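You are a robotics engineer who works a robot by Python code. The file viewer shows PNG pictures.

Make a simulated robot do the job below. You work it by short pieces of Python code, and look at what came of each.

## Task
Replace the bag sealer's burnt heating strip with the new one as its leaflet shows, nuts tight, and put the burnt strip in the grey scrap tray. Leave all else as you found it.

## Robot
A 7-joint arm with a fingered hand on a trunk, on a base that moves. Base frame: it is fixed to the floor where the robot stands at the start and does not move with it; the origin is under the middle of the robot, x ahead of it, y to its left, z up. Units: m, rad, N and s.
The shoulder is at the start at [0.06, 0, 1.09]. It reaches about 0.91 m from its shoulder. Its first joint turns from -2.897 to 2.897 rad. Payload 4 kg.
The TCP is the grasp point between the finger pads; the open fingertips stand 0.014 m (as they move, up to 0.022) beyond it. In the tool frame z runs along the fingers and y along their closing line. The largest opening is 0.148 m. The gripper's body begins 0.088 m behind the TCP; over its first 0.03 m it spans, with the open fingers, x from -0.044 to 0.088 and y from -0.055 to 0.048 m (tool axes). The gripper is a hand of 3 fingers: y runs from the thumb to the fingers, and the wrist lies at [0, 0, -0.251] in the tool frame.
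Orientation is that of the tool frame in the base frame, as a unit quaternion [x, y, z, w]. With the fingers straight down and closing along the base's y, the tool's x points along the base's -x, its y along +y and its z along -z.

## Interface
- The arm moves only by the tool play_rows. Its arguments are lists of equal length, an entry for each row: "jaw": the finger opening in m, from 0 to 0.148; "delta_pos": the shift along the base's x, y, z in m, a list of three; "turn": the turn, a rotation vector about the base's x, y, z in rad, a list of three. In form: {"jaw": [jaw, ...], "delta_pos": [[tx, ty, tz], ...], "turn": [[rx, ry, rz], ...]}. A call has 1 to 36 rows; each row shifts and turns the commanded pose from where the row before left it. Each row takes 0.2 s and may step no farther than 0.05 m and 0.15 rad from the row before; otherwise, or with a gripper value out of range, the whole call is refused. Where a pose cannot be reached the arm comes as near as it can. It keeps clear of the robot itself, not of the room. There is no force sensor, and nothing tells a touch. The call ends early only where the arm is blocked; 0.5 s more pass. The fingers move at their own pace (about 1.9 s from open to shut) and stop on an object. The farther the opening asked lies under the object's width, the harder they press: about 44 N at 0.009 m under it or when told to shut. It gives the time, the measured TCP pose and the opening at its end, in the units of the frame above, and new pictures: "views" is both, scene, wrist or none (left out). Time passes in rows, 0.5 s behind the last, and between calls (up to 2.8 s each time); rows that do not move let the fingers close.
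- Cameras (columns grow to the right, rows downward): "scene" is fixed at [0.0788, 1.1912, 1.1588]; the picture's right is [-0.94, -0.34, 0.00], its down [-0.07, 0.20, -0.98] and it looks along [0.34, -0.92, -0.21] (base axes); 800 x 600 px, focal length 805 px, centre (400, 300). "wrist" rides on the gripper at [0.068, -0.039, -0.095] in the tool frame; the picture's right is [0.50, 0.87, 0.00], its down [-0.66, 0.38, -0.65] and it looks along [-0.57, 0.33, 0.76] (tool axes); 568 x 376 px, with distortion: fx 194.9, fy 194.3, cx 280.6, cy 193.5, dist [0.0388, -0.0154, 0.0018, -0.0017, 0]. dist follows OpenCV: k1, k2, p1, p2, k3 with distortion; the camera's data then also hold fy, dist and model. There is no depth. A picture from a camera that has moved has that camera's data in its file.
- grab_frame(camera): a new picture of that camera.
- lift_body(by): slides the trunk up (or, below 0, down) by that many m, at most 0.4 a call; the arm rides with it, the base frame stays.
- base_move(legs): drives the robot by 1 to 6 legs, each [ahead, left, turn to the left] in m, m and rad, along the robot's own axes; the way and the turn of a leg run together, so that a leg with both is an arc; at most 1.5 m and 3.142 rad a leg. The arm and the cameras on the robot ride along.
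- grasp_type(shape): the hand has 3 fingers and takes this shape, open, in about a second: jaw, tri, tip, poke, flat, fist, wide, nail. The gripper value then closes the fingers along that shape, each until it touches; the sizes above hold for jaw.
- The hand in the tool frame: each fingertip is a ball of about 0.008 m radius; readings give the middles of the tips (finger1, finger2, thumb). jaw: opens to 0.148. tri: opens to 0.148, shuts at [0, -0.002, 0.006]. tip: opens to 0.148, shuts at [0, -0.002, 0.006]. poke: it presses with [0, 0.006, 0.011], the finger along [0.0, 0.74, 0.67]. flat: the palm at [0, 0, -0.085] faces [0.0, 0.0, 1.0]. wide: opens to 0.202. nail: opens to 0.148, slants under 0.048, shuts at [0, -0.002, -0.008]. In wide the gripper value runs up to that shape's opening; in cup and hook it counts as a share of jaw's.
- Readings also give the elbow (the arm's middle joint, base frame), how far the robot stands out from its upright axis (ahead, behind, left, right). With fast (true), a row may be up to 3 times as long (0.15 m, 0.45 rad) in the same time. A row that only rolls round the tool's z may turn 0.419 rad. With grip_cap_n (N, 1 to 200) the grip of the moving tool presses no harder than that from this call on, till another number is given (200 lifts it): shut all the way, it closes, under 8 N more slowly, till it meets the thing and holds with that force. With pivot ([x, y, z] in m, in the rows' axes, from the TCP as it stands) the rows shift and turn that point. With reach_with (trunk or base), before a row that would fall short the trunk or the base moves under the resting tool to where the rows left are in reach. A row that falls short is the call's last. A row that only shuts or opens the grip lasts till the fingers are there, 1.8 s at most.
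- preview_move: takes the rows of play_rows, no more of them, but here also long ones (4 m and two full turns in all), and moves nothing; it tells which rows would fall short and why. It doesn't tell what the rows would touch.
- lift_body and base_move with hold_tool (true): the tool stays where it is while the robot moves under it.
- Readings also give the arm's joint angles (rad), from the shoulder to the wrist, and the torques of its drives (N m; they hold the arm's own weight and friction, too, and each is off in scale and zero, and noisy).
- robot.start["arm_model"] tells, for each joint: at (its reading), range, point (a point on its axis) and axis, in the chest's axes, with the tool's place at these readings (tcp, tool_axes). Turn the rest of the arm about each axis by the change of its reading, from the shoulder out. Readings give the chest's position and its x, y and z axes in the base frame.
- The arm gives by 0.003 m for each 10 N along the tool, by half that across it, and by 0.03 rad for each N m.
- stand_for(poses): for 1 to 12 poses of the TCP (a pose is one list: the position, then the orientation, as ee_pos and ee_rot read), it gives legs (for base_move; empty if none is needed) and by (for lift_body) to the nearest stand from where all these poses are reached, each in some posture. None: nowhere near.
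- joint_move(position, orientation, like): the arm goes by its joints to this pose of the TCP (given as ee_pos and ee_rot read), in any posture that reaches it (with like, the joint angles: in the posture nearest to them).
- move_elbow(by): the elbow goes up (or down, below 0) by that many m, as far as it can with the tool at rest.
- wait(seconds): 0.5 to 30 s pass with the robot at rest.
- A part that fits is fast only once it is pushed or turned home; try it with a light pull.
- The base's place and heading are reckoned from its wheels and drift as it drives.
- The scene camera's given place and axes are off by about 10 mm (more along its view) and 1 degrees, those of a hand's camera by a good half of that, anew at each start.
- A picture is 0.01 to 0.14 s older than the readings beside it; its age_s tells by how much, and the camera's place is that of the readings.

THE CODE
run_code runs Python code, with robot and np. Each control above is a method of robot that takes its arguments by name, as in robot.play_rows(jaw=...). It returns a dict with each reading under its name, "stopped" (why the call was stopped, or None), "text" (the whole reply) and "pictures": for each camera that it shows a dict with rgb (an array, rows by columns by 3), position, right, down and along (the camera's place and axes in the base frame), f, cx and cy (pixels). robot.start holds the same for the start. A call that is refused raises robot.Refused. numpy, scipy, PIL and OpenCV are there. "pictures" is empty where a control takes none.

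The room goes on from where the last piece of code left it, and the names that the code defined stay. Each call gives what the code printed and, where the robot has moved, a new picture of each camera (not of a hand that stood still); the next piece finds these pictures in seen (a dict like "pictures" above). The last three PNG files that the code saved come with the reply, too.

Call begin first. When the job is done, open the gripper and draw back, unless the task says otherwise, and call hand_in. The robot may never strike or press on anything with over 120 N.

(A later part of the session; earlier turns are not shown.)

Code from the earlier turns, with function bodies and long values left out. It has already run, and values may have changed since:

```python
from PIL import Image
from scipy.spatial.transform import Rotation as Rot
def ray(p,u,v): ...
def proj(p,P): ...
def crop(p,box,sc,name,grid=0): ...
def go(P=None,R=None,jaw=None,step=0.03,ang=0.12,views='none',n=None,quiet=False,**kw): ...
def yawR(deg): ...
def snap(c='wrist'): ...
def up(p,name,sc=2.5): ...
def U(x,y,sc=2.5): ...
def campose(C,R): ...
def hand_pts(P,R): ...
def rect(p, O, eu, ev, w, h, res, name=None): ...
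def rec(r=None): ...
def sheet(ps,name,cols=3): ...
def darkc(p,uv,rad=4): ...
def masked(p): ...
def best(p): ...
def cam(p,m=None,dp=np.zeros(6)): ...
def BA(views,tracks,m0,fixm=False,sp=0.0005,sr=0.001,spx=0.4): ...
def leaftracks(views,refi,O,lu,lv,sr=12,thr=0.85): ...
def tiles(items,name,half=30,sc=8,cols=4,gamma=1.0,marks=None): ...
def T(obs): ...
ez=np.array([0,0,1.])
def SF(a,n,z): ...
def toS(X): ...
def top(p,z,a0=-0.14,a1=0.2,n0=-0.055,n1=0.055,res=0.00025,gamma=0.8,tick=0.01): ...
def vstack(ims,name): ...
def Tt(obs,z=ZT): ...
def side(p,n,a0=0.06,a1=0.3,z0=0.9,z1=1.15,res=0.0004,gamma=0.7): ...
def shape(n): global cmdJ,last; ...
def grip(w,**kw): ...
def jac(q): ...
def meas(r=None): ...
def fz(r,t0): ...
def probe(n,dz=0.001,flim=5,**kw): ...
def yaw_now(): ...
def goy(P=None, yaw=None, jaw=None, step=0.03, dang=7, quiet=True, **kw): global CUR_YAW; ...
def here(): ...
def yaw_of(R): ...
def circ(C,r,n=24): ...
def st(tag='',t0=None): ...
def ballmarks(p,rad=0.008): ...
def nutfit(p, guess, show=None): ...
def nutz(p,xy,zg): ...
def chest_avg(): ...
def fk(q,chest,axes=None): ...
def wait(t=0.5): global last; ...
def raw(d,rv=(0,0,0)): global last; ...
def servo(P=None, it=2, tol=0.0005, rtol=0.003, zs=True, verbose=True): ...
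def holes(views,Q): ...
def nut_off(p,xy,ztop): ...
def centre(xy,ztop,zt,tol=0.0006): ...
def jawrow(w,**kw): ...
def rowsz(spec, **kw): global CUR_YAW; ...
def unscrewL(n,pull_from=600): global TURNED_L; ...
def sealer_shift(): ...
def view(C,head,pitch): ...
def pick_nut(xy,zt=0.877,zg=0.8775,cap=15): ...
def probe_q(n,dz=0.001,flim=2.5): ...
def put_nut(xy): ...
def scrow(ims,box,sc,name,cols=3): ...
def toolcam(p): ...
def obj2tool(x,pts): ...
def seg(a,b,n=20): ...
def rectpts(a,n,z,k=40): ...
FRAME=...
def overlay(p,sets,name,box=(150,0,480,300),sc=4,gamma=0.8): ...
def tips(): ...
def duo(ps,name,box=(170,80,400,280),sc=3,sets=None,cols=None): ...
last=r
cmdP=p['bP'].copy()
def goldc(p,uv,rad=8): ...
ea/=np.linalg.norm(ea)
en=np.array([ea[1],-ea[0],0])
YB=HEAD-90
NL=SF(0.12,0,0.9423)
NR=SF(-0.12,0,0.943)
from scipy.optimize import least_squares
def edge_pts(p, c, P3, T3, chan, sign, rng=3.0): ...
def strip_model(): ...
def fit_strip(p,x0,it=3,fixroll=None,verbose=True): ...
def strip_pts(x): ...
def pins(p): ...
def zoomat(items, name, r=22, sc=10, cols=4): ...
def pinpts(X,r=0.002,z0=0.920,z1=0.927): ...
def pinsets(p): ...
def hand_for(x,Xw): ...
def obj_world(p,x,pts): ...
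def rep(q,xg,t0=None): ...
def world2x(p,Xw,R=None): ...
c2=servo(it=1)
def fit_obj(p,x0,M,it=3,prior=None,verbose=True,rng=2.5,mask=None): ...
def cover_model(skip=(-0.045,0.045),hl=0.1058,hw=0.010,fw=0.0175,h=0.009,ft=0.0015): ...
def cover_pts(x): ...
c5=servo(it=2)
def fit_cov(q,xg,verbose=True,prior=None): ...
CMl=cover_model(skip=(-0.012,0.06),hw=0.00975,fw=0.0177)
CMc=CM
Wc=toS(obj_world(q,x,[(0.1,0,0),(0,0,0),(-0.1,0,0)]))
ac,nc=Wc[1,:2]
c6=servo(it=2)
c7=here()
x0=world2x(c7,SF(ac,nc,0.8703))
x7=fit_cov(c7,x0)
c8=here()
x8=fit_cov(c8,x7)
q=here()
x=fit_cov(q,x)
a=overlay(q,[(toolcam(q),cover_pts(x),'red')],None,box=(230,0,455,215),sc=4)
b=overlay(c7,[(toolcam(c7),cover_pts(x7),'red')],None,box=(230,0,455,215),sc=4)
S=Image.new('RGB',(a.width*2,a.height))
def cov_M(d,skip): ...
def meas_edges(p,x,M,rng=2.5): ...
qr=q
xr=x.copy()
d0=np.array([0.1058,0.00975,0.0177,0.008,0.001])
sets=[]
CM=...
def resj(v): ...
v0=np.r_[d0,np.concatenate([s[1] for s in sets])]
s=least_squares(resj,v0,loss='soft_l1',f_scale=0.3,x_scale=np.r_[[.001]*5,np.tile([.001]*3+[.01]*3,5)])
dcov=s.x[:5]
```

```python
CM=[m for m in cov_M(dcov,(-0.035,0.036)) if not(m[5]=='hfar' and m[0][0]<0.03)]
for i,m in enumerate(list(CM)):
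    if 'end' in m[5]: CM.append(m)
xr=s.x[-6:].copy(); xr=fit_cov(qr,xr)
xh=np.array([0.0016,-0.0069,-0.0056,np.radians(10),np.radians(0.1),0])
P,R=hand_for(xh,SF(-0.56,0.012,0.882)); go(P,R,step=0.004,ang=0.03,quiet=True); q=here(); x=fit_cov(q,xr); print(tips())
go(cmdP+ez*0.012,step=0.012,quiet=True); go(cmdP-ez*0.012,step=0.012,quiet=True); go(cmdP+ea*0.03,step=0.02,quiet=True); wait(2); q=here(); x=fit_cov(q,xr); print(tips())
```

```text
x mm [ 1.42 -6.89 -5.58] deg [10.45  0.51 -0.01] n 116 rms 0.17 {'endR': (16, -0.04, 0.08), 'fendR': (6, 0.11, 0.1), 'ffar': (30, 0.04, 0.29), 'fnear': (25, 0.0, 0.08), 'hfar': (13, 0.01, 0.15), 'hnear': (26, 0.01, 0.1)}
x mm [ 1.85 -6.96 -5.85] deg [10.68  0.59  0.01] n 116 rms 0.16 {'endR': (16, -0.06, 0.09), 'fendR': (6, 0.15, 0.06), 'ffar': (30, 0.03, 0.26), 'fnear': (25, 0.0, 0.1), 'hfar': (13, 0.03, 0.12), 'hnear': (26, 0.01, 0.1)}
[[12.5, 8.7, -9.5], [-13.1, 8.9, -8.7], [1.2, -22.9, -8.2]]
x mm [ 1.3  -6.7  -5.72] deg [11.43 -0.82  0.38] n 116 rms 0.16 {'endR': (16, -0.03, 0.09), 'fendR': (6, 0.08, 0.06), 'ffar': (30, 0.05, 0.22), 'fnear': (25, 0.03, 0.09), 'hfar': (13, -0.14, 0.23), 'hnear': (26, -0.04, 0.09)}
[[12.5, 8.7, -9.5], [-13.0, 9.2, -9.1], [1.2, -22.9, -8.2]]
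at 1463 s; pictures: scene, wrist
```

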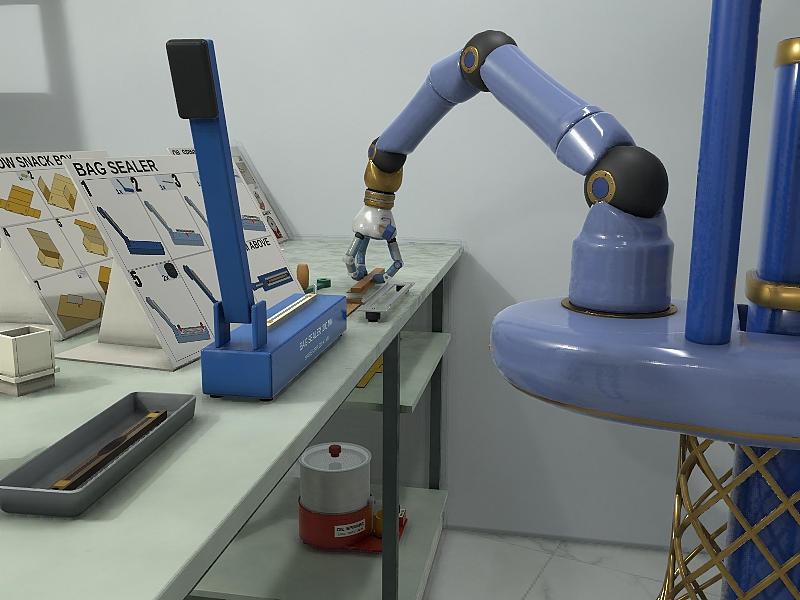

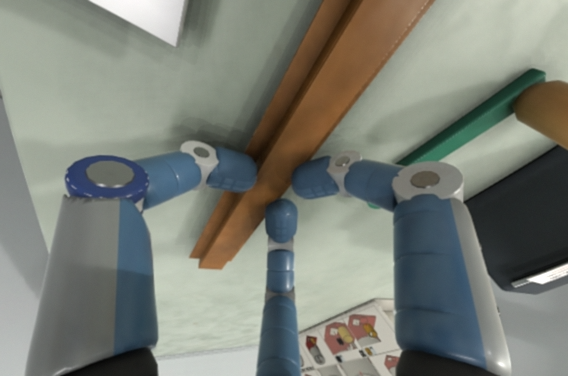

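```python
def mv(a,n,z,step,xx=None):
    P,R=hand_for(xh if xx is None else xx,SF(a,n,z)); return go(P,R,step=step,ang=0.02,quiet=True)
mv(-0.51,0.012,0.897,0.005); mv(-0.30,0.006,0.900,0.014); q=here(); x=fit_cov(q,x); print(tips())
assert x[2]<-0.0045 and abs(x[4])<0.05
mv(-0.275,0.0,0.964,0.007); q=here(); x=fit_cov(q,x); print(tips())
assert x[2]<-0.0045 and abs(x[4])<0.05
mv(0,0,0.964,0.016); mv(0,0,0.948,0.005); q=servo(it=1); x=fit_cov(q,x); print(tips())
s_=snap('scene'); crop(s_,(235,250,355,345),10,'b.png')
```

```text
x mm [-0.2  -6.53 -4.85] deg [12.25  0.36  0.45] n 116 rms 0.30 {'endR': (16, -0.04, 0.09), 'fendR': (6, 0.11, 0.06), 'ffar': (30, -0.11, 0.55), 'fnear': (25, -0.01, 0.16), 'hfar': (13, -0.01, 0.12), 'hnear': (26, 0.02, 0.09)}
[[13.4, 9.0, -8.1], [-13.3, 9.7, -9.1], [1.2, -22.9, -8.2]]
x mm [ 0.62 -6.89 -5.29] deg [9.93 0.24 0.38] n 109 rms 0.12 {'endR': (16, -0.04, 0.06), 'fendR': (6, 0.12, 0.1), 'ffar': (30, 0.0, 0.16), 'fnear': (18, -0.0, 0.1), 'hfar': (13, 0.02, 0.11), 'hnear': (26, 0.01, 0.11)}
[[12.3, 9.2, -8.9], [-13.0, 9.0, -8.7], [1.2, -22.9, -8.2]]
servo res mm [-0.7 -0.6 -0.8] rot [-0.003   0.0036 -0.0007]
x mm [ 3.61 -6.86 -6.35] deg [11.91 -0.47  0.5 ] n 106 rms 0.26 {'endR': (16, -0.09, 0.37), 'ffar': (29, 0.04, 0.36), 'fnear': (24, -0.02, 0.1), 'hfar': (12, 0.1, 0.18), 'hnear': (25, 0.02, 0.1)}
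[[12.3, 9.2, -8.9], [-13.0, 9.0, -8.7], [1.2, -22.9, -8.2]]
at 1478 s; pictures: scene, wrist, b.png
```

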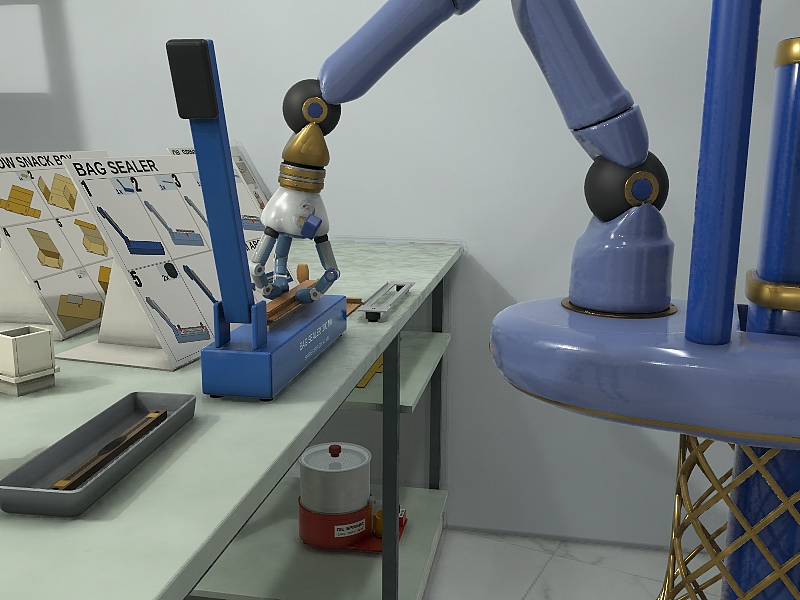

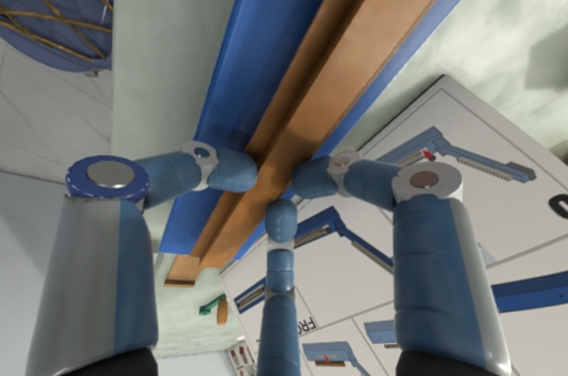

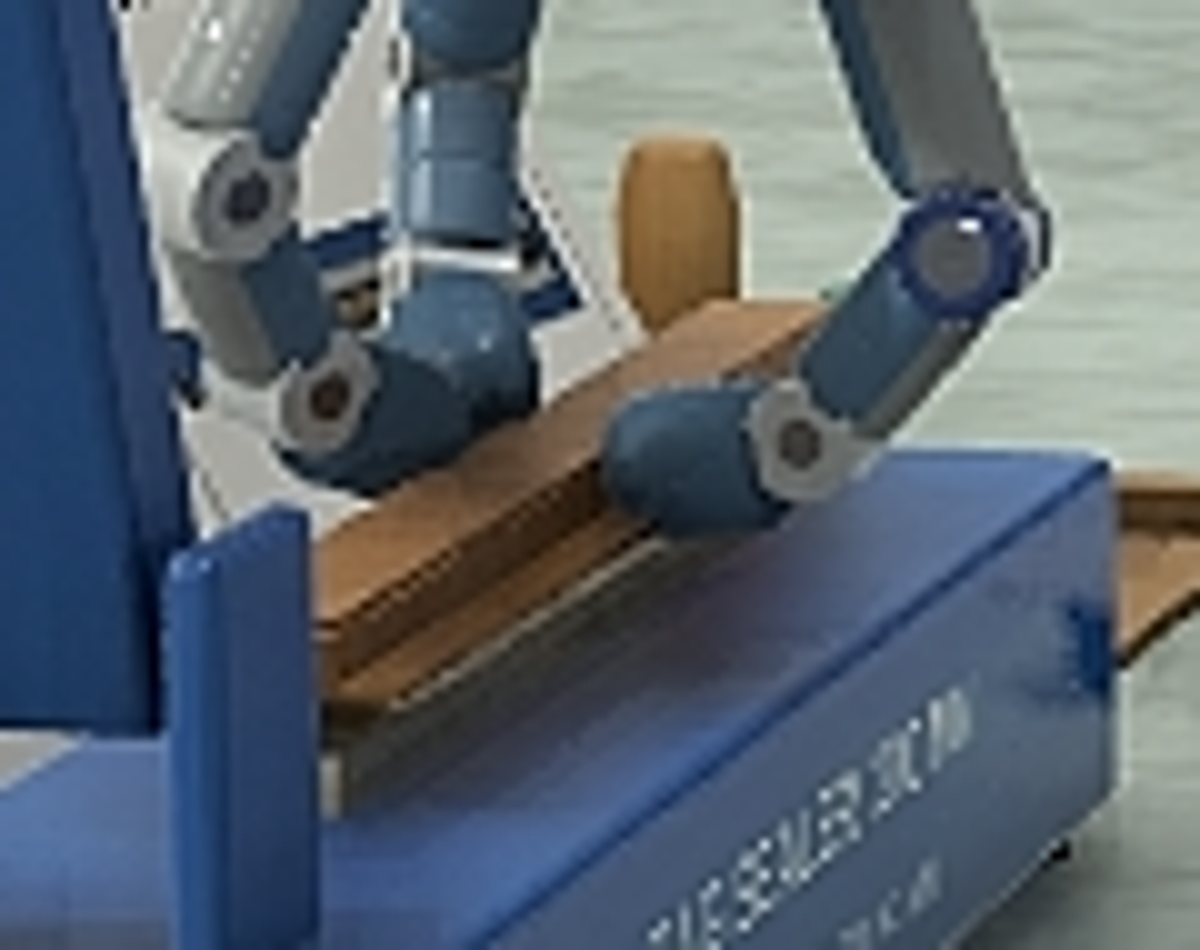

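```python
pr=lambda: (np.array([0.0013,-0.0069,-0.0055,np.radians(10.5),0,0]),np.array([3000,0,1500,30,0,0]))
def repc(q,xg,t0=None):
    x=fit_obj(q,xg,CM,it=3,prior=pr(),verbose=False)
    xx=x.copy(); xx[4]-=np.radians(0.4)
    W=toS(obj_world(q,xx,[(0.1,0,-0.0094),(-0.1,0,-0.0094)]))*1e3
    print('tcpz %.1f'%(q['bP'][2]*1e3),'x',np.round(x[:3]*1e3,1),np.round(np.degrees(x[3:]),2),'ends',np.round(W,1).tolist(),'' if t0 is None else 'Fz %.1f'%fz(last,t0),tips())
    return x,W
x,W=repc(q,x)
xh=x.copy(); xh[4]-=np.radians(0.4); xh[0]=0.0014
mv(0,0,0.941,0.004); q=servo(it=3); t0=np.array(last['joint torques']); x,W=repc(q,x,t0)
for i in range(7):
    e=-(W.mean(0)[:2])/1000; dpsi=np.arctan2(W[0,1]-W[1,1],200)
    go(cmdP-ez*0.001,quiet=True) 
    if W[:,2].min()>928 and (np.linalg.norm(e)>0.0004 or abs(dpsi)>0.003): raw(0.6*(ea*e[0]+en*e[1]),(0,0,0.6*dpsi))
    q=here(); x,W=repc(q,x,t0)
    if fz(last,t0)>2.5: break
s_=snap('scene'); crop(s_,(235,250,355,345),10,'b.png')
overlay(q,[(toolcam(q),cover_pts(x),'red')],'a.png',box=(170,0,450,290),sc=4)
```

```text
tcpz 942.9 x [ 1.3 -6.8 -5.9] [11.69 -0.17  0.4 ] ends [[99.1, -0.2, 936.8], [-100.9, -1.9, 939.4]]  [[12.3, 9.2, -8.9], [-13.0, 9.0, -8.7], [1.2, -22.9, -8.2]]
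servo res mm [-0.3  0.1  0.1] rot [-0.0033  0.0039 -0.0004]
tcpz 936.8 x [ 1.3 -6.7 -5.7] [11.55 -0.22  0.37] ends [[100.0, -0.2, 931.3], [-100.0, -0.2, 931.9]] Fz -0.0 [[12.3, 9.2, -8.9], [-13.0, 9.0, -8.7], [1.2, -22.9, -8.2]]
tcpz 935.2 x [ 1.3 -6.9 -6.1] [10.1  -0.9  -0.09] ends [[98.5, -0.3, 928.7], [-101.5, 0.8, 932.0]] Fz 0.1 [[11.7, 9.3, -8.9], [-12.2, 8.9, -8.9], [1.2, -22.9, -8.2]]
tcpz 934.5 x [ 1.3 -6.9 -6. ] [10.52  0.22  0.04] ends [[100.3, -2.1, 929.9], [-99.7, -0.6, 929.3]] Fz 0.2 [[13.2, 9.2, -9.3], [-12.0, 9.0, -9.8], [1.2, -22.9, -8.2]]
tcpz 933.1 x [ 1.3 -7.  -5.7] [11.01  0.22 -0.01] ends [[100.1, 0.9, 928.2], [-99.9, 0.6, 927.6]] Fz 0.1 [[12.9, 8.8, -8.8], [-12.8, 9.4, -9.2], [1.2, -22.9, -8.2]]
tcpz 932.1 x [ 1.3 -6.9 -5.7] [10.41  0.87  0.12] ends [[100.5, 1.0, 928.4], [-99.5, 0.5, 925.6]] Fz -0.1 [[12.9, 8.8, -8.8], [-12.8, 9.4, -9.2], [1.2, -22.9, -8.2]]
tcpz 931.2 x [ 1.3 -6.7 -5.7] [11.67 -0.59  0.17] ends [[100.2, 0.9, 924.9], [-99.8, -0.4, 927.3]] Fz -0.1 [[13.5, 8.8, -8.6], [-13.4, 9.5, -9.3], [1.2, -22.9, -8.2]]
tcpz 930.3 x [ 1.3 -6.8 -5.9] [11.25  0.54  0.48] ends [[99.6, 0.5, 926.2], [-100.4, -1.5, 924.4]] Fz 0.1 [[12.9, 8.9, -9.2], [-11.9, 9.2, -9.0], [1.2, -22.9, -8.2]]
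tcpz 928.1 x [ 1.3 -6.8 -5.8] [10.28  0.25  0.35] ends [[100.9, 0.8, 923.5], [-99.1, -0.7, 922.7]] Fz 0.2 [[11.5, 8.9, -9.2], [-11.9, 9.2, -9.0], [1.2, -22.9, -8.2]]
at 1492 s; pictures: scene, wrist, b.png, a.png
```

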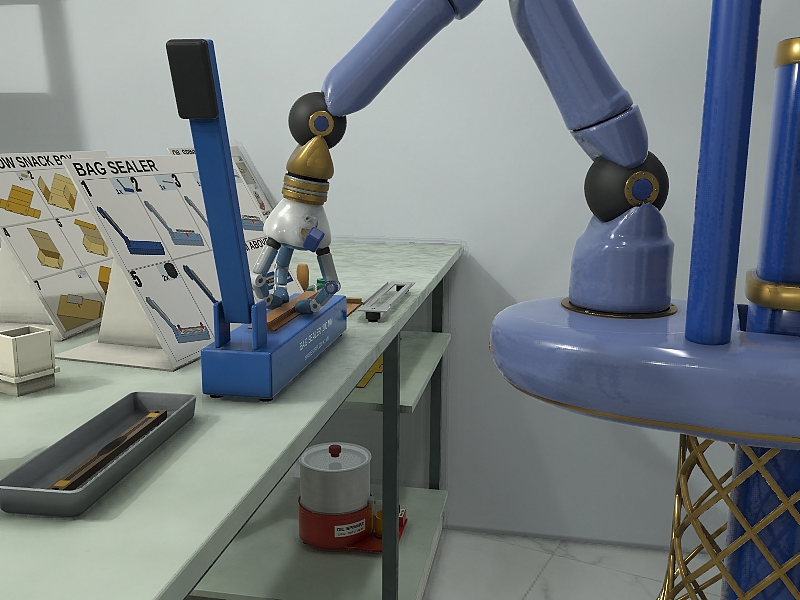

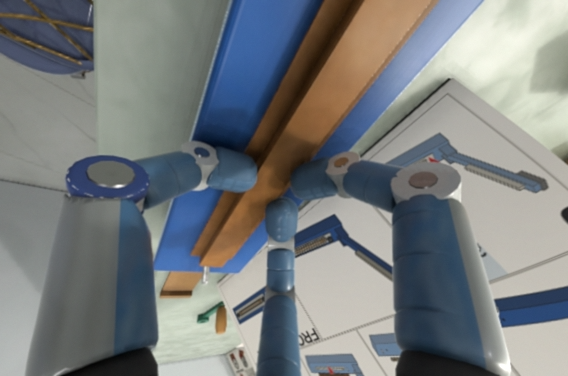

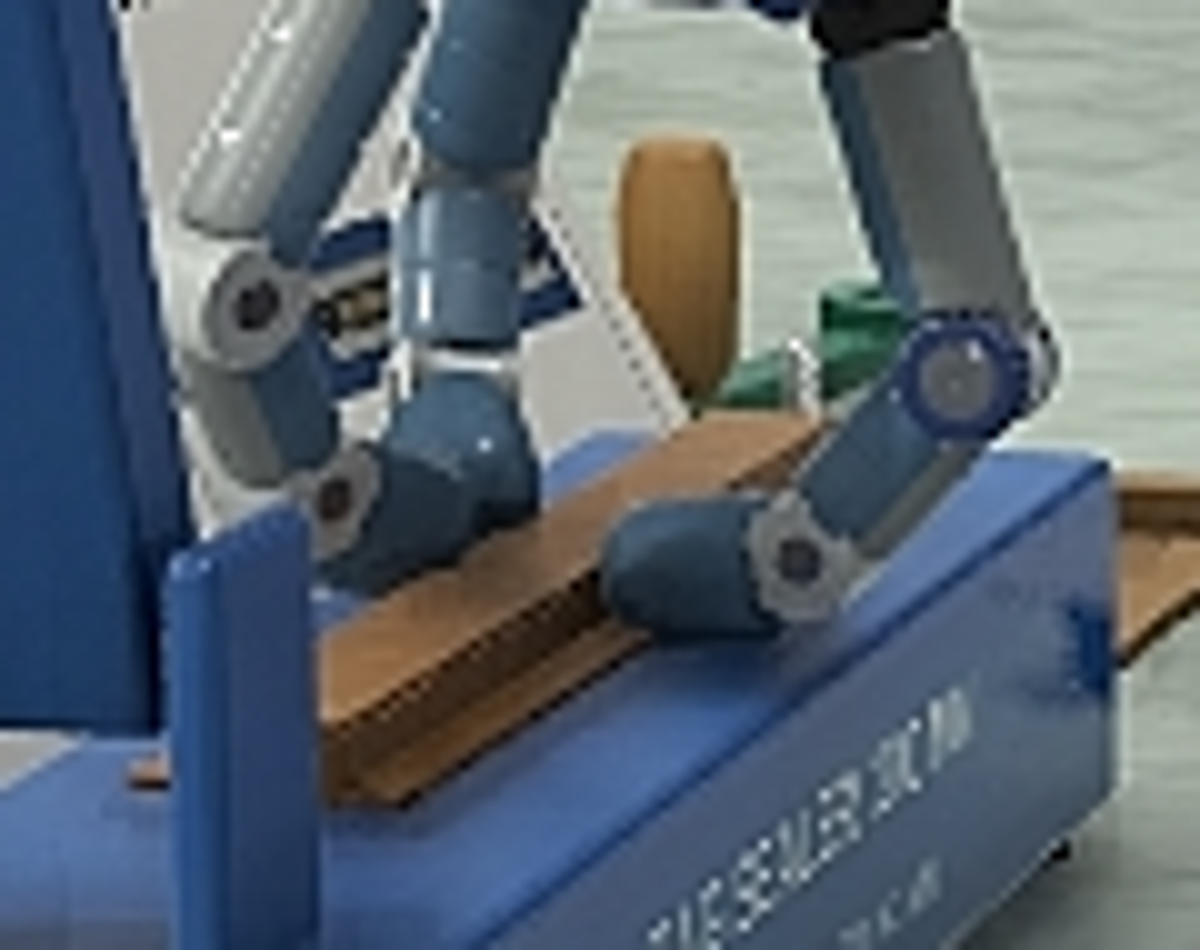

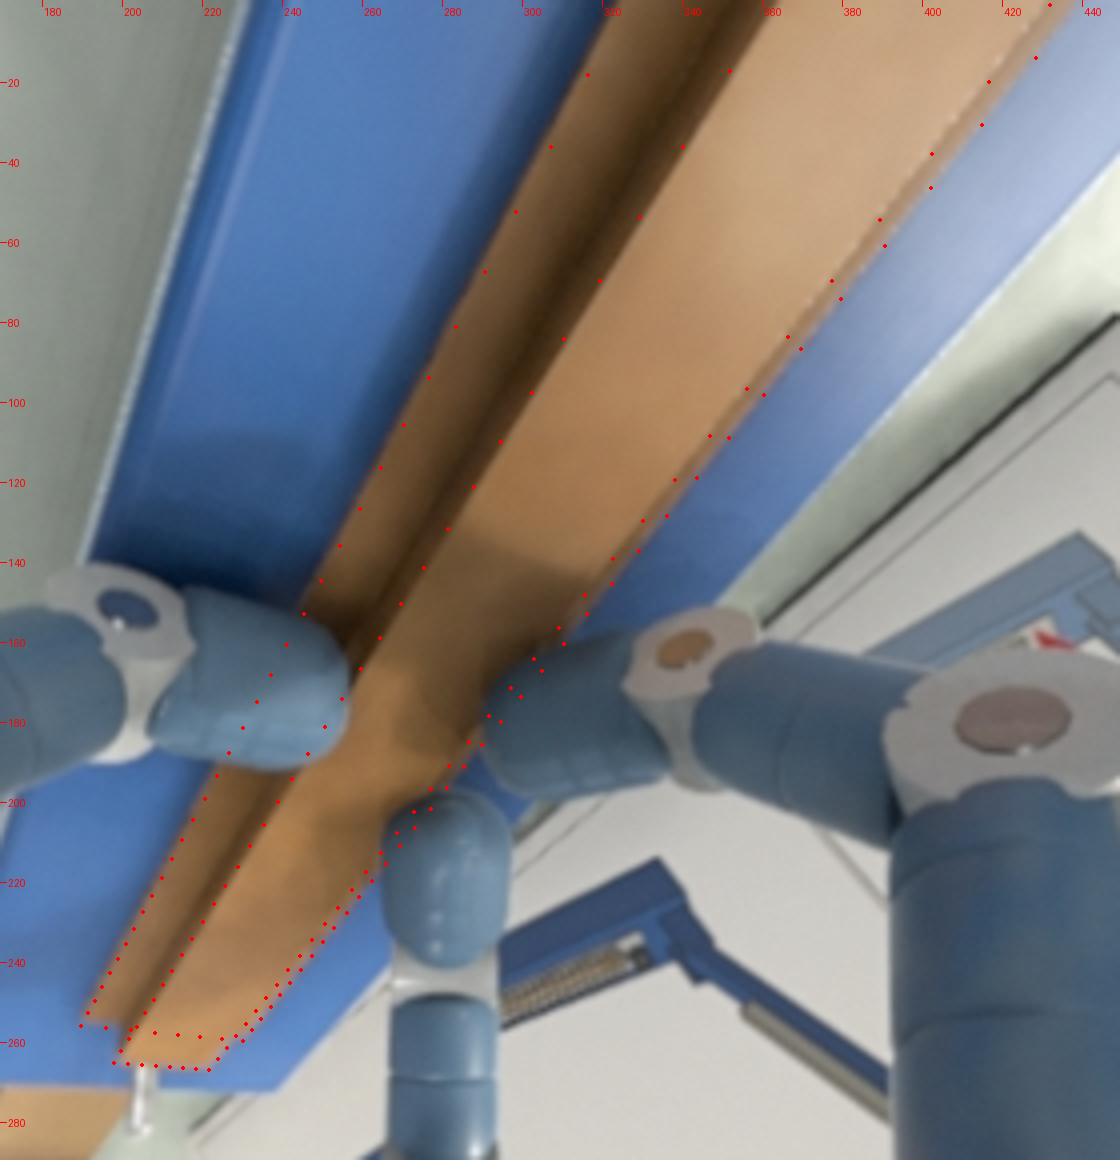

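```python
for i in range(5):
    go(cmdP-ez*0.0008,quiet=True); q=here(); x,W=repc(q,x,t0)
    if fz(last,t0)>2: break
go(cmdP+ez*0.0008,quiet=True); grip(0.031); q=here(); x=fit_cov(q,x); print(np.round(toS(obj_world(q,x,[(0.1,0,0),(-0.1,0,0)]))*1e3,1).tolist())
go(cmdP+ez*0.004,step=0.002,quiet=True); q=here(); x=fit_cov(q,world2x(q,SF(0,0,0.9295))); print(np.round(toS(obj_world(q,x,[(0.1,0,0),(-0.1,0,0)]))*1e3,1).tolist(),tips())
s_=snap('scene'); crop(s_,(235,250,355,345),10,'b.png')
```

```text
tcpz 928.1 x [ 1.3 -6.9 -5.4] [10.99 -0.   -0.26] ends [[100.9, -0.3, 922.5], [-99.1, 0.2, 922.8]] Fz 0.1 [[13.4, 9.2, -7.7], [-12.6, 8.9, -9.7], [1.2, -22.9, -8.2]]
tcpz 927.3 x [ 1.3 -6.9 -5.3] [10.84 -0.07 -0.22] ends [[100.4, 0.2, 921.5], [-99.6, 0.4, 922.0]] Fz 0.2 [[13.4, 9.2, -7.7], [-12.6, 8.9, -9.7], [1.2, -22.9, -8.2]]
tcpz 926.2 x [ 1.3 -6.6 -5.8] [11.5  -0.13 -0.18] ends [[100.8, 0.5, 920.7], [-99.2, 0.7, 921.6]] Fz 1.5 [[12.8, 8.9, -9.1], [-12.6, 8.9, -9.7], [1.2, -22.9, -8.2]]
tcpz 925.8 x [ 1.3 -6.6 -6.1] [11.53 -0.13 -0.16] ends [[100.9, 1.0, 920.8], [-99.1, 1.1, 921.6]] Fz 1.6 [[11.6, 8.6, -9.5], [-12.9, 7.7, -9.0], [-0.1, -23.3, -9.1]]
tcpz 924.5 x [ 1.3 -6.3 -6.7] [11.55 -0.13 -0.16] ends [[100.4, 0.7, 920.0], [-99.6, 0.7, 920.7]] Fz 4.6 [[13.6, 8.9, -9.1], [-12.9, 7.7, -9.0], [0.4, -22.6, -8.7]]
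grip 0.031 -> 0.0316 [[0.0209, 0.0114, -0.0079], [-0.0194, 0.0121, -0.0082], [0.0, -0.0229, -0.0074]]
x mm [ 2.73 -5.94 -6.02] deg [11.54 -0.34  0.02] n 114 rms 0.18 {'endR': (16, 0.03, 0.09), 'fendR': (6, -0.08, 0.06), 'ffar': (29, 0.03, 0.31), 'fnear': (24, -0.01, 0.05), 'hfar': (13, 0.06, 0.21), 'hnear': (26, 0.02, 0.08)}
[[102.3, 1.1, 931.3], [-97.7, 0.6, 931.3]]
x mm [ 3.33 -6.37 -2.02] deg [11.78 -0.35  0.04] n 113 rms 0.13 {'endR': (16, 0.04, 0.14), 'fendR': (6, -0.08, 0.06), 'ffar': (29, -0.03, 0.12), 'fnear': (24, -0.02, 0.07), 'hfar': (12, 0.08, 0.23), 'hnear': (26, 0.03, 0.11)}
[[101.9, 1.4, 931.4], [-98.1, 0.9, 931.4]] [[20.9, 11.4, -7.9], [-19.4, 12.1, -8.2], [-0.2, -23.8, -8.3]]
at 1502 s; pictures: scene, wrist, b.png
```

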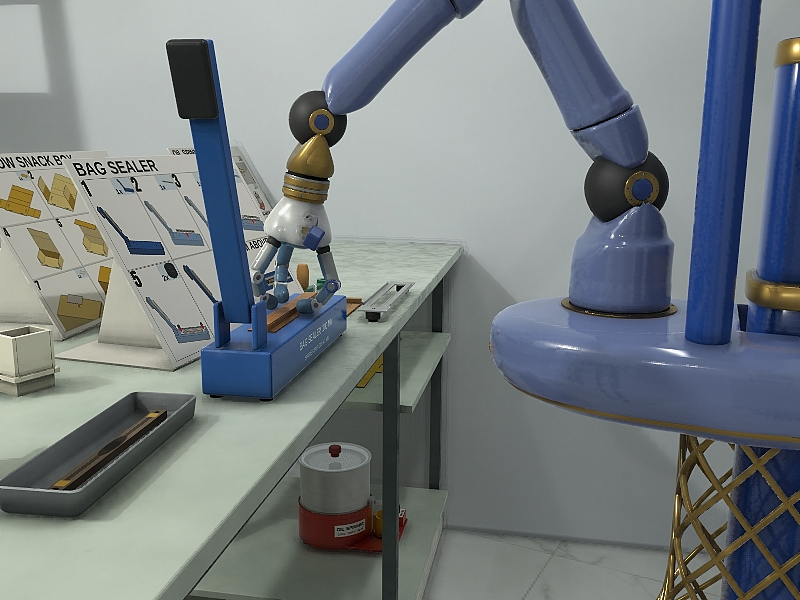

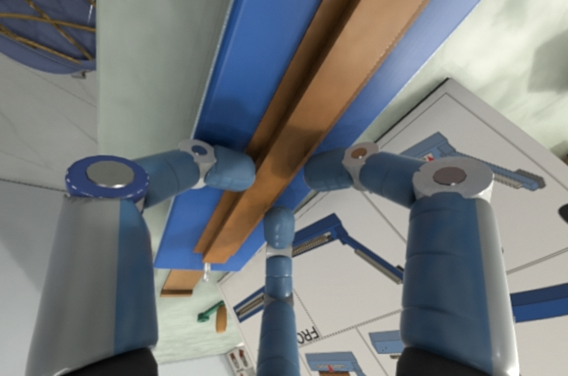

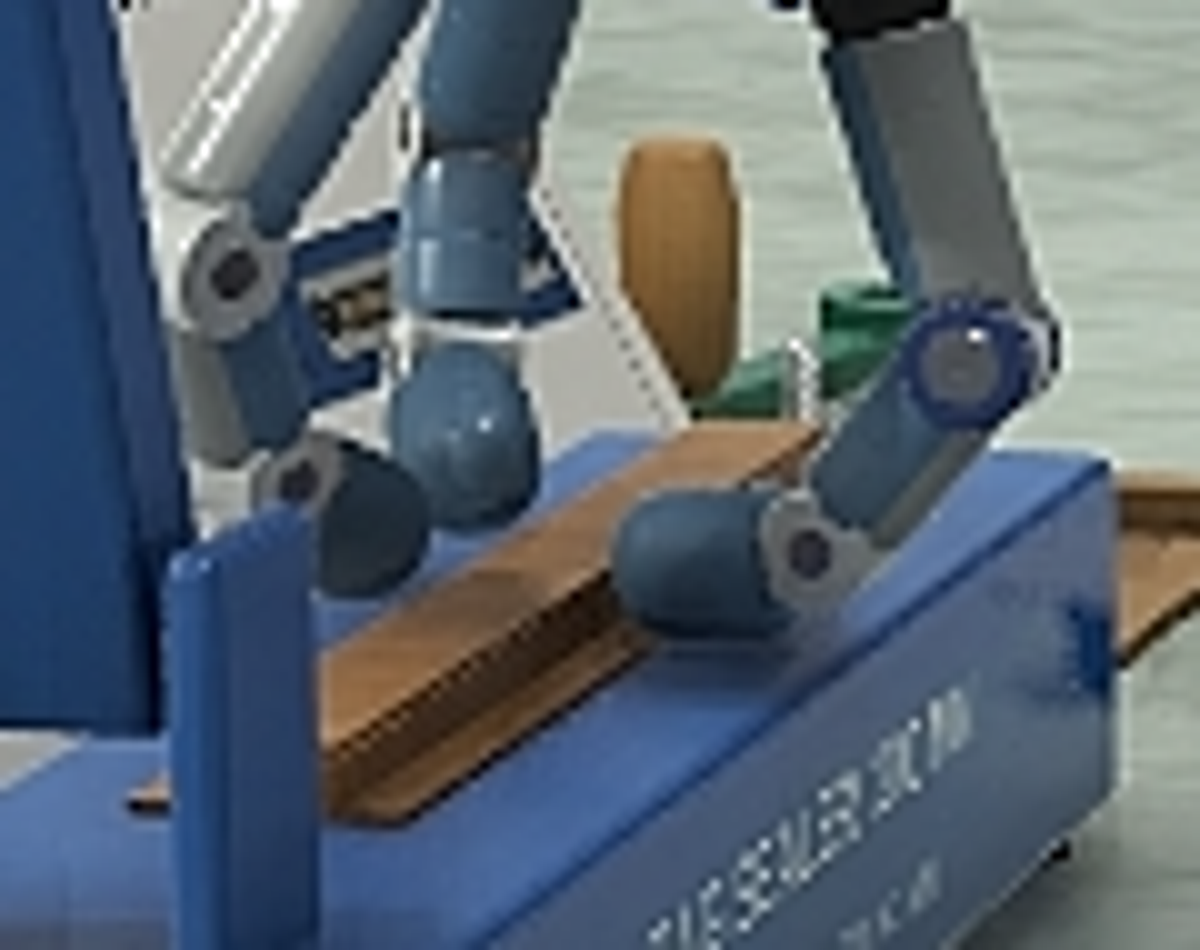

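```python
go(cmdP+ez*0.012,step=0.004,quiet=True)
go(SF(0.03,0.006,0.955),yawR(YB),jaw=0.06,step=0.008,ang=0.04,quiet=True); CUR_YAW=YB; d1=servo(it=1)
goy(SF(0.05,0.02,0.975),step=0.012); d2=servo(it=1)
CMf=cov_M(dcov,(0,0))
for q in (d1,d2):
    x0=world2x(q,SF(0,0,0.9298)); x=fit_obj(q,x0,CMf,it=2,rng=4,verbose=False,prior=(x0,np.array([0,0,300,300,300,0]))); x=fit_obj(q,x,CMf,prior=(x0,np.array([0,0,0,300,300,0])))
    print(np.round(toS(obj_world(q,x,[(0.1,0,0),(0,0,0),(-0.1,0,0)]))*1e3,1).tolist())
vstack([top(q,0.9298,-0.135,0.135,-0.03,0.03,res=0.00015) for q in (d1,d2)],'a.png')
zoomat([(q,proj(cam(q),[*X[:2],0.93])[0],pinsets(q)[1:]) for X in (NL,NR) for q in (d1,d2)],'b.png')
```

```text
servo res mm [0.5 0.8 0.5] rot [-0.0002  0.0055 -0.003 ]
servo res mm [ 1.2  0.7 -1.2] rot [ 0.0006  0.0054 -0.0034]
x mm [-30.18  -5.66  24.38] deg [-0.33  0.25 -0.12] n 207 rms 0.13 {'endL': (8, 0.03, 0.06), 'endR': (8, 0.15, 0.08), 'fendR': (3, 0.04, 0.06), 'ffar': (50, -0.1, 0.07), 'fnear': (50, -0.09, 0.07), 'hfar': (38, 0.08, 0.17), 'hnear': (50, 0.05, 0.08)}
[[100.6, 0.8, 931.7], [0.6, 0.7, 931.1], [-99.4, 0.6, 930.6]]
x mm [-50.09 -19.72  42.61] deg [-0.32  0.1  -0.08] n 211 rms 0.30 {'endL': (8, 0.03, 0.06), 'endR': (8, 0.11, 0.04), 'fendR': (3, 0.13, 0.0), 'ffar': (50, -0.13, 0.06), 'fnear': (42, -0.06, 0.33), 'hfar': (50, 0.08, 0.16), 'hnear': (50, 0.11, 0.46)}
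[[100.5, 1.4, 931.5], [0.5, 1.2, 931.2], [-99.5, 1.0, 930.8]]
at 1509 s; pictures: scene, wrist, a.png, b.png
```

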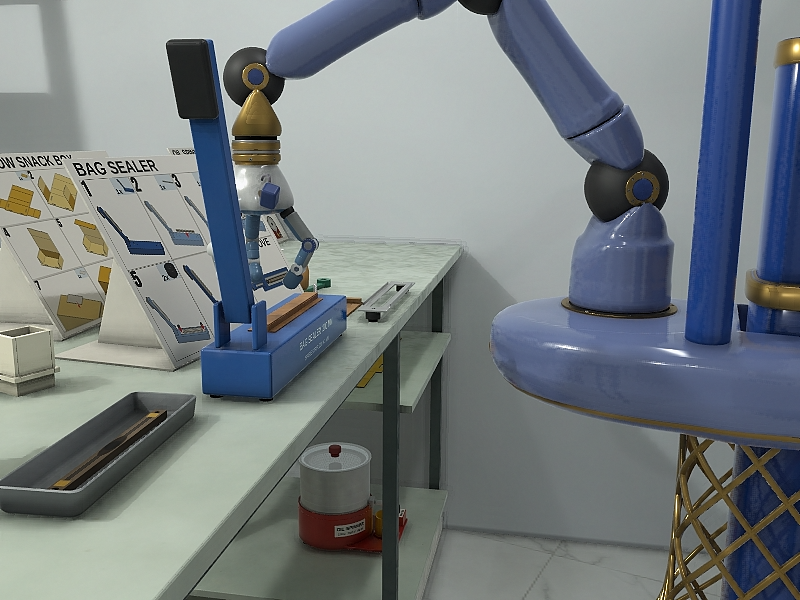

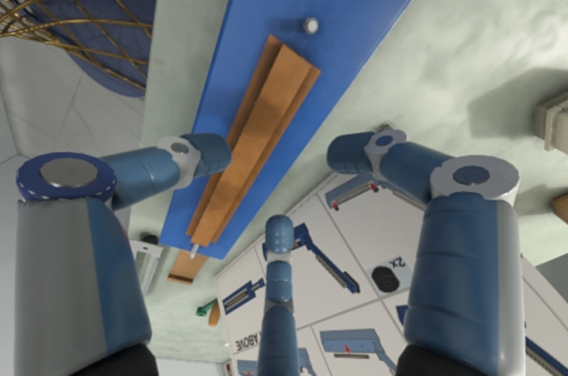

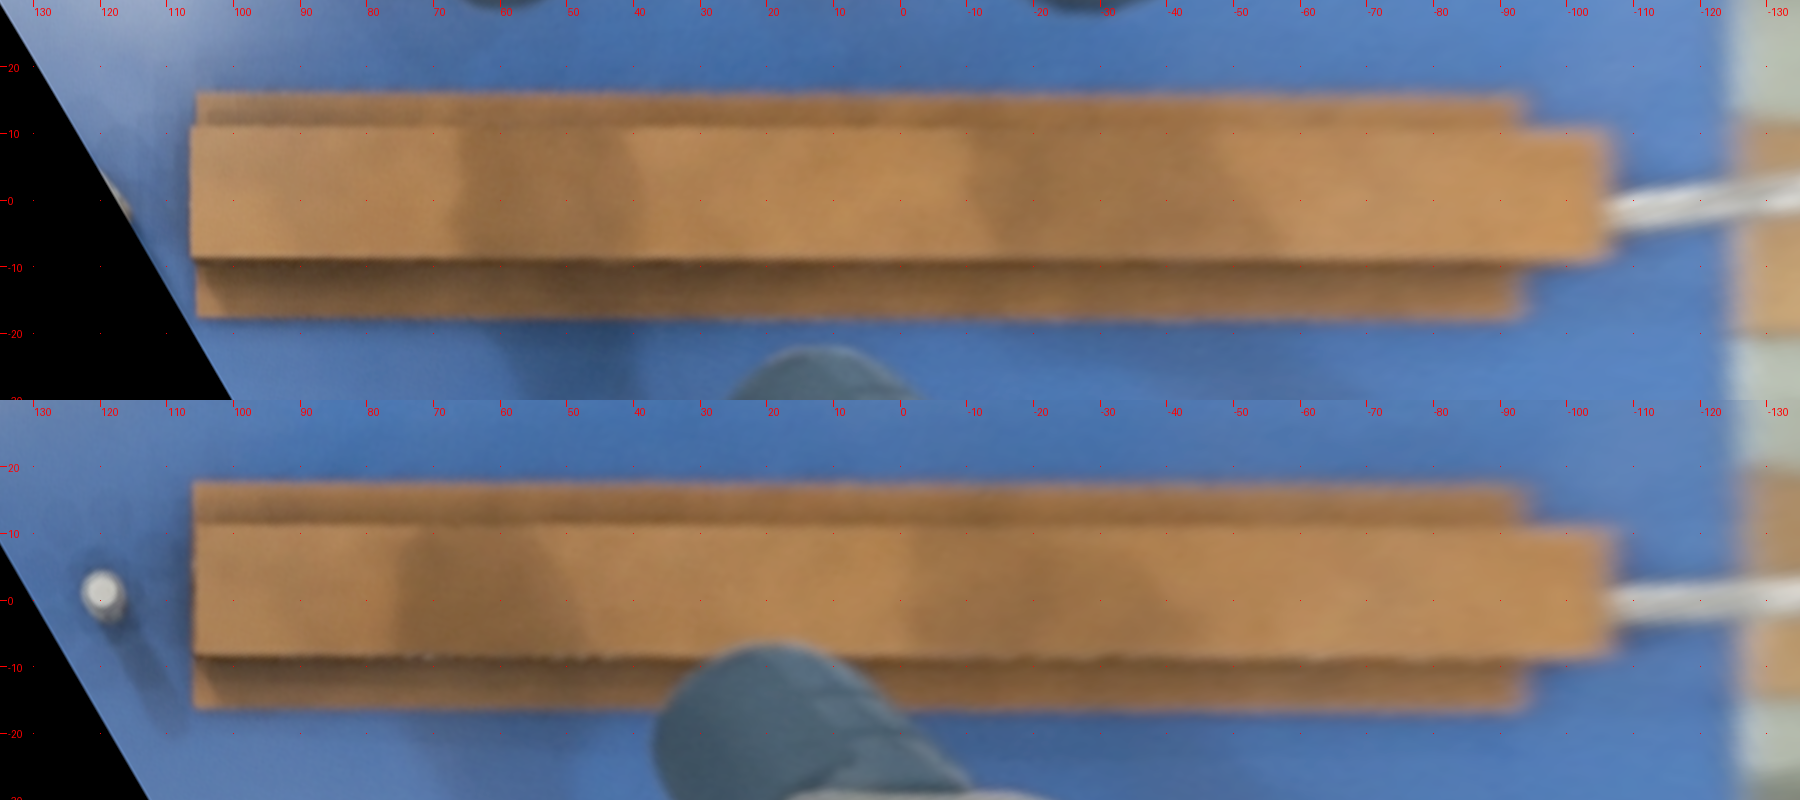

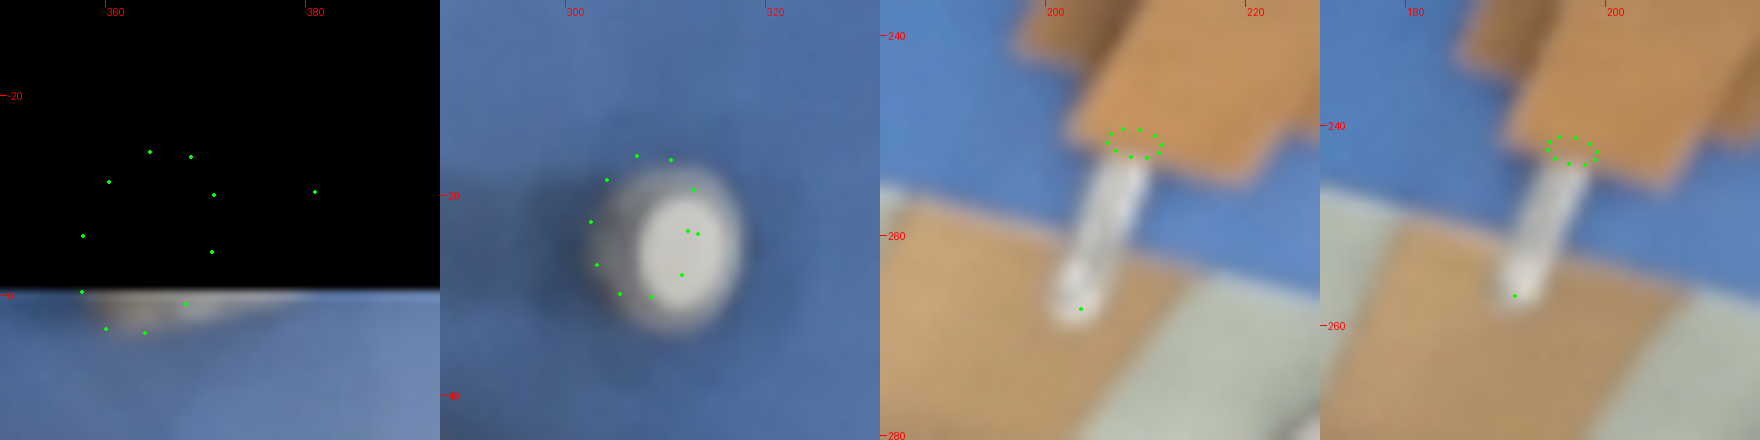

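```python
goy(SF(0.0,0.0,1.0),step=0.02); shape('jaw')
goy(SF(-0.29,-0.055,0.99),jaw=0.1,step=0.035); f1=here()
goy(SF(-0.30,-0.052,0.935),jaw=0.1,step=0.02); f2=servo(it=1)
goy(SF(-0.356,-0.052,0.925),jaw=0.1,step=0.02); f3=servo(it=1)
vstack([top(q,0.879,-0.50,-0.21,-0.10,-0.03,res=0.00016,gamma=1.2) for q in (f1,f2,f3)],'a.png'); print(np.round(np.array(FRAME).min(0),4),np.round(np.array(FRAME).max(0),4))
```

```text
jaw 0.1395 [[0.0714, 0.041, 0.0055], [-0.0715, 0.0405, 0.0054], [-0.0003, -0.0796, 0.0061]]
servo res mm [ 0.4 -0.6  0.2] rot [ 0.003  -0.0018 -0.0034]
servo res mm [ 0.5 -0.7 -0.9] rot [-0.0037 -0.0047  0.0049]
[-0.134 -0.024  0.   ] [0.134 0.024 0.005]
at 1518 s; pictures: scene, wrist, a.png
```

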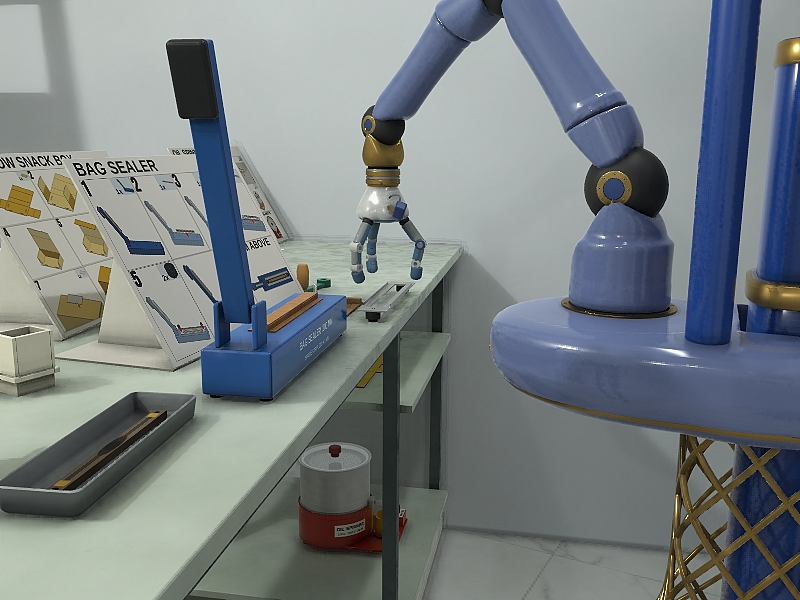

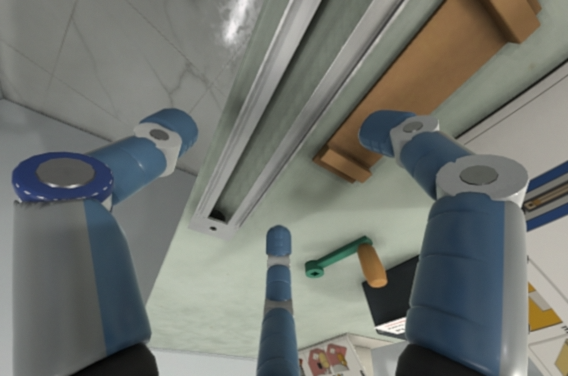

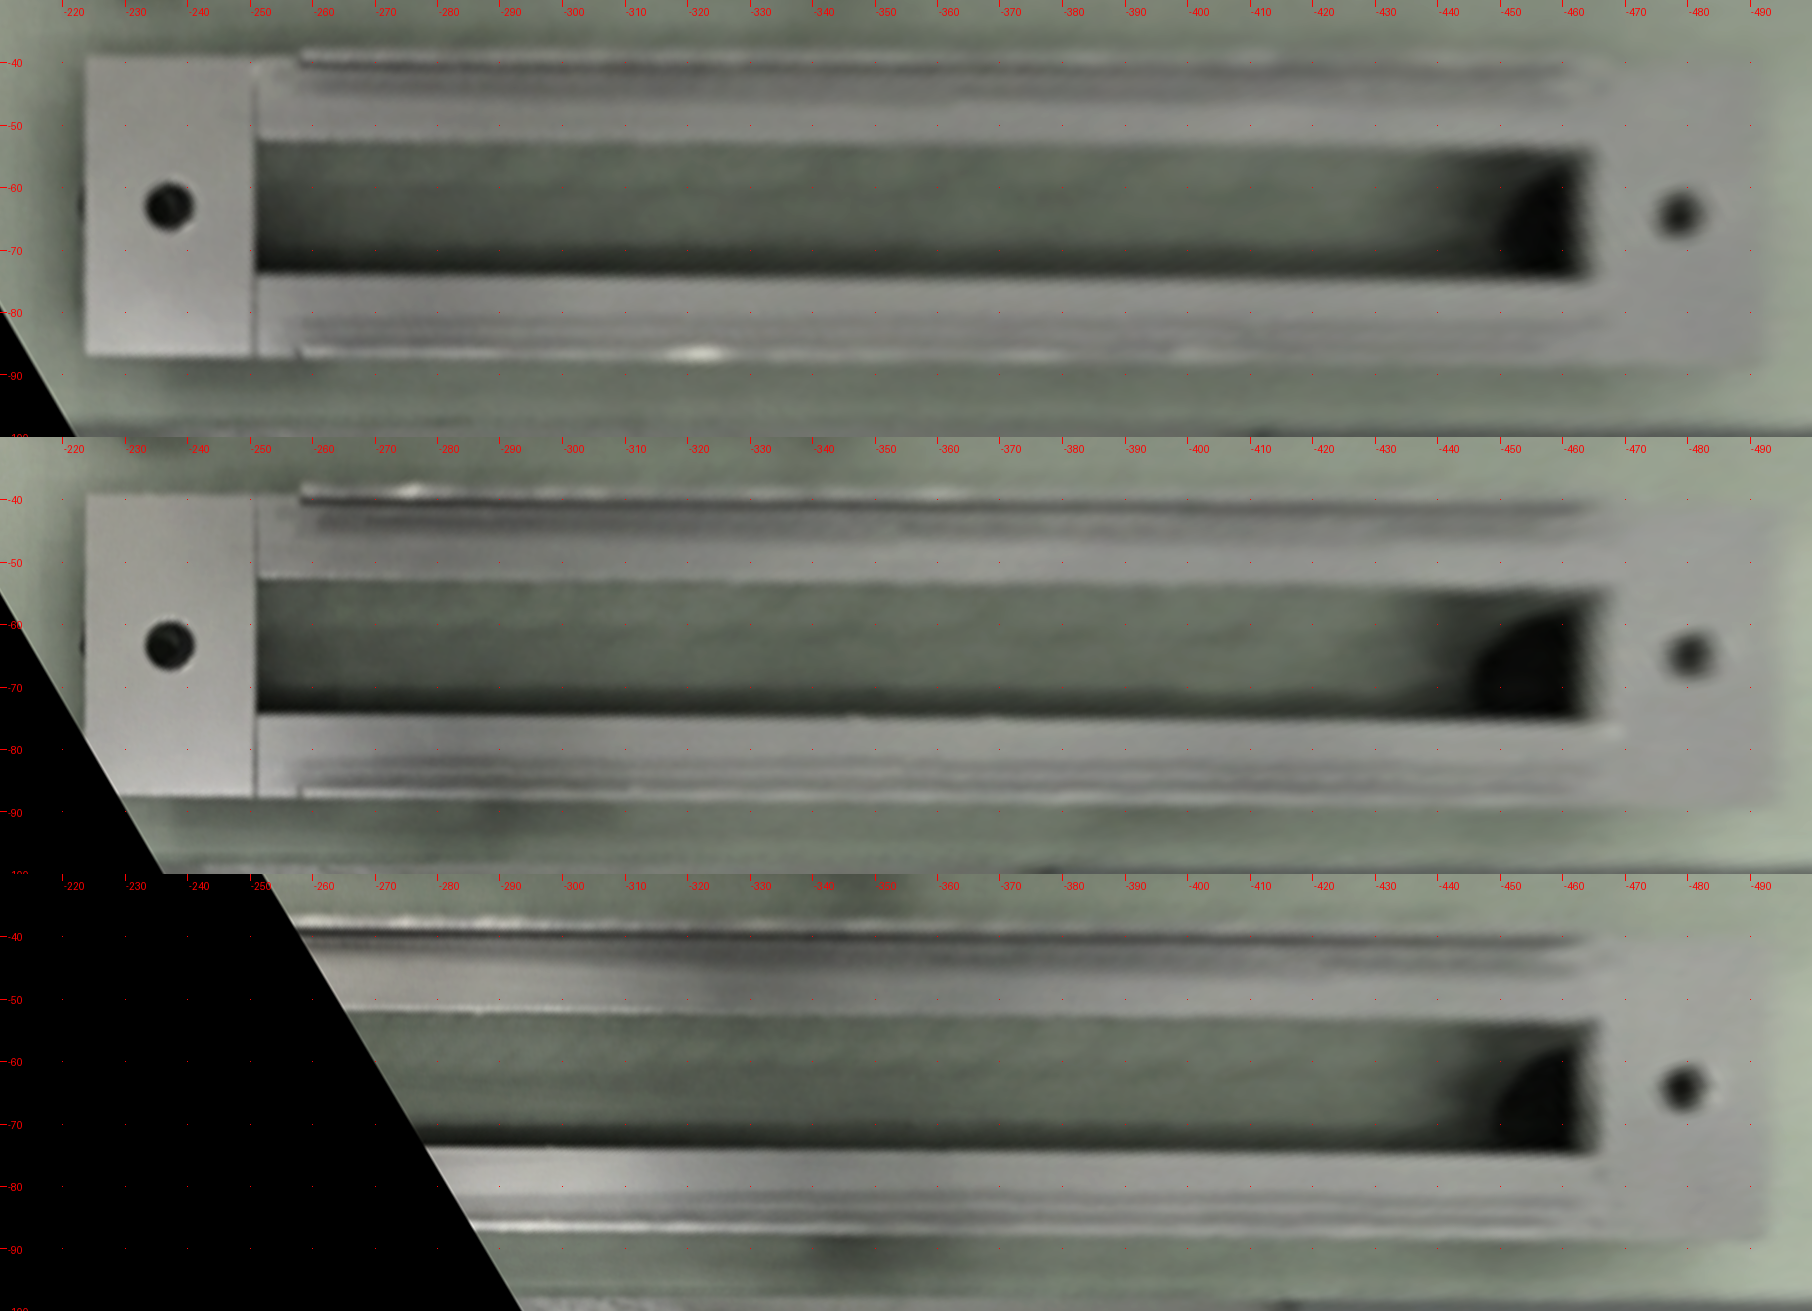

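```python
HLw,e1=T([(q,*darkc(q,proj(cam(q),SF(-0.2372,-0.0631,0.879))[0],9)) for q in (f1,f2)]); HRw,e2=T([(q,*darkc(q,proj(cam(q),SF(-0.479,-0.0645,0.879))[0],4)) for q in (f1,f2,f3)])
print(np.round(toS(HLw)*1e3,1),e1,np.round(toS(HRw)*1e3,1),e2)
for q in (f1,f2):
    ol,dl=ray(cam(q),*darkc(q,proj(cam(q),SF(-0.2372,-0.0631,0.879))[0],9)); o2,d2_=ray(cam(q),*darkc(q,proj(cam(q),SF(-0.479,-0.0645,0.879))[0],4))
    for z in (0.879,0.880,0.881): print(z,np.round(toS(ol+dl*(z-ol[2])/dl[2])*1e3,1),np.round(toS(o2+d2_*(z-o2[2])/d2_[2])*1e3,1))
FC=SF(-0.3572,-0.0638,0.880)
goy(SF(-0.3572,-0.0523,0.905),yaw=YB-0.3,jaw=0.082,step=0.01); servo(it=1)
goy(SF(-0.3572,-0.0523,0.8862),step=0.005); f4=servo(it=2); print(tips())
overlay(f4,[(cam(f4),FC+np.array(FRAME)@np.array([ea,en,ez]),'red')],'a.png',box=(150,0,450,290),sc=4)
s_=snap('scene'); crop(s_,(325,240,445,335),10,'b.png')
```

```text
[-237.   -62.5  874.1] [0.0001, 0.0001] [-473.5  -65.1  883.1] [0.0003, 0.0004, 0.0002]
0.879 [-236.9  -63.   879. ] [-478.7  -64.4  879. ]
0.88 [-236.8  -63.2  880. ] [-477.5  -64.5  880. ]
0.881 [-236.8  -63.3  881. ] [-476.3  -64.6  881. ]
0.879 [-236.9  -63.5  879. ] [-480.3  -65.   879. ]
0.88 [-236.9  -63.6  880. ] [-478.6  -65.1  880. ]
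0.881 [-236.9  -63.8  881. ] [-477.   -65.3  881. ]
servo res mm [-0.3  0.8 -0.6] rot [0.0001 0.008  0.0012]
servo res mm [0.2 0.3 1.4] rot [ 0.0032 -0.0016  0.0013]
[[43.4, 23.9, 7.1], [-41.3, 24.8, 5.3], [1.1, -49.0, 6.3]]
at 1525 s; pictures: scene, wrist, a.png, b.png
```

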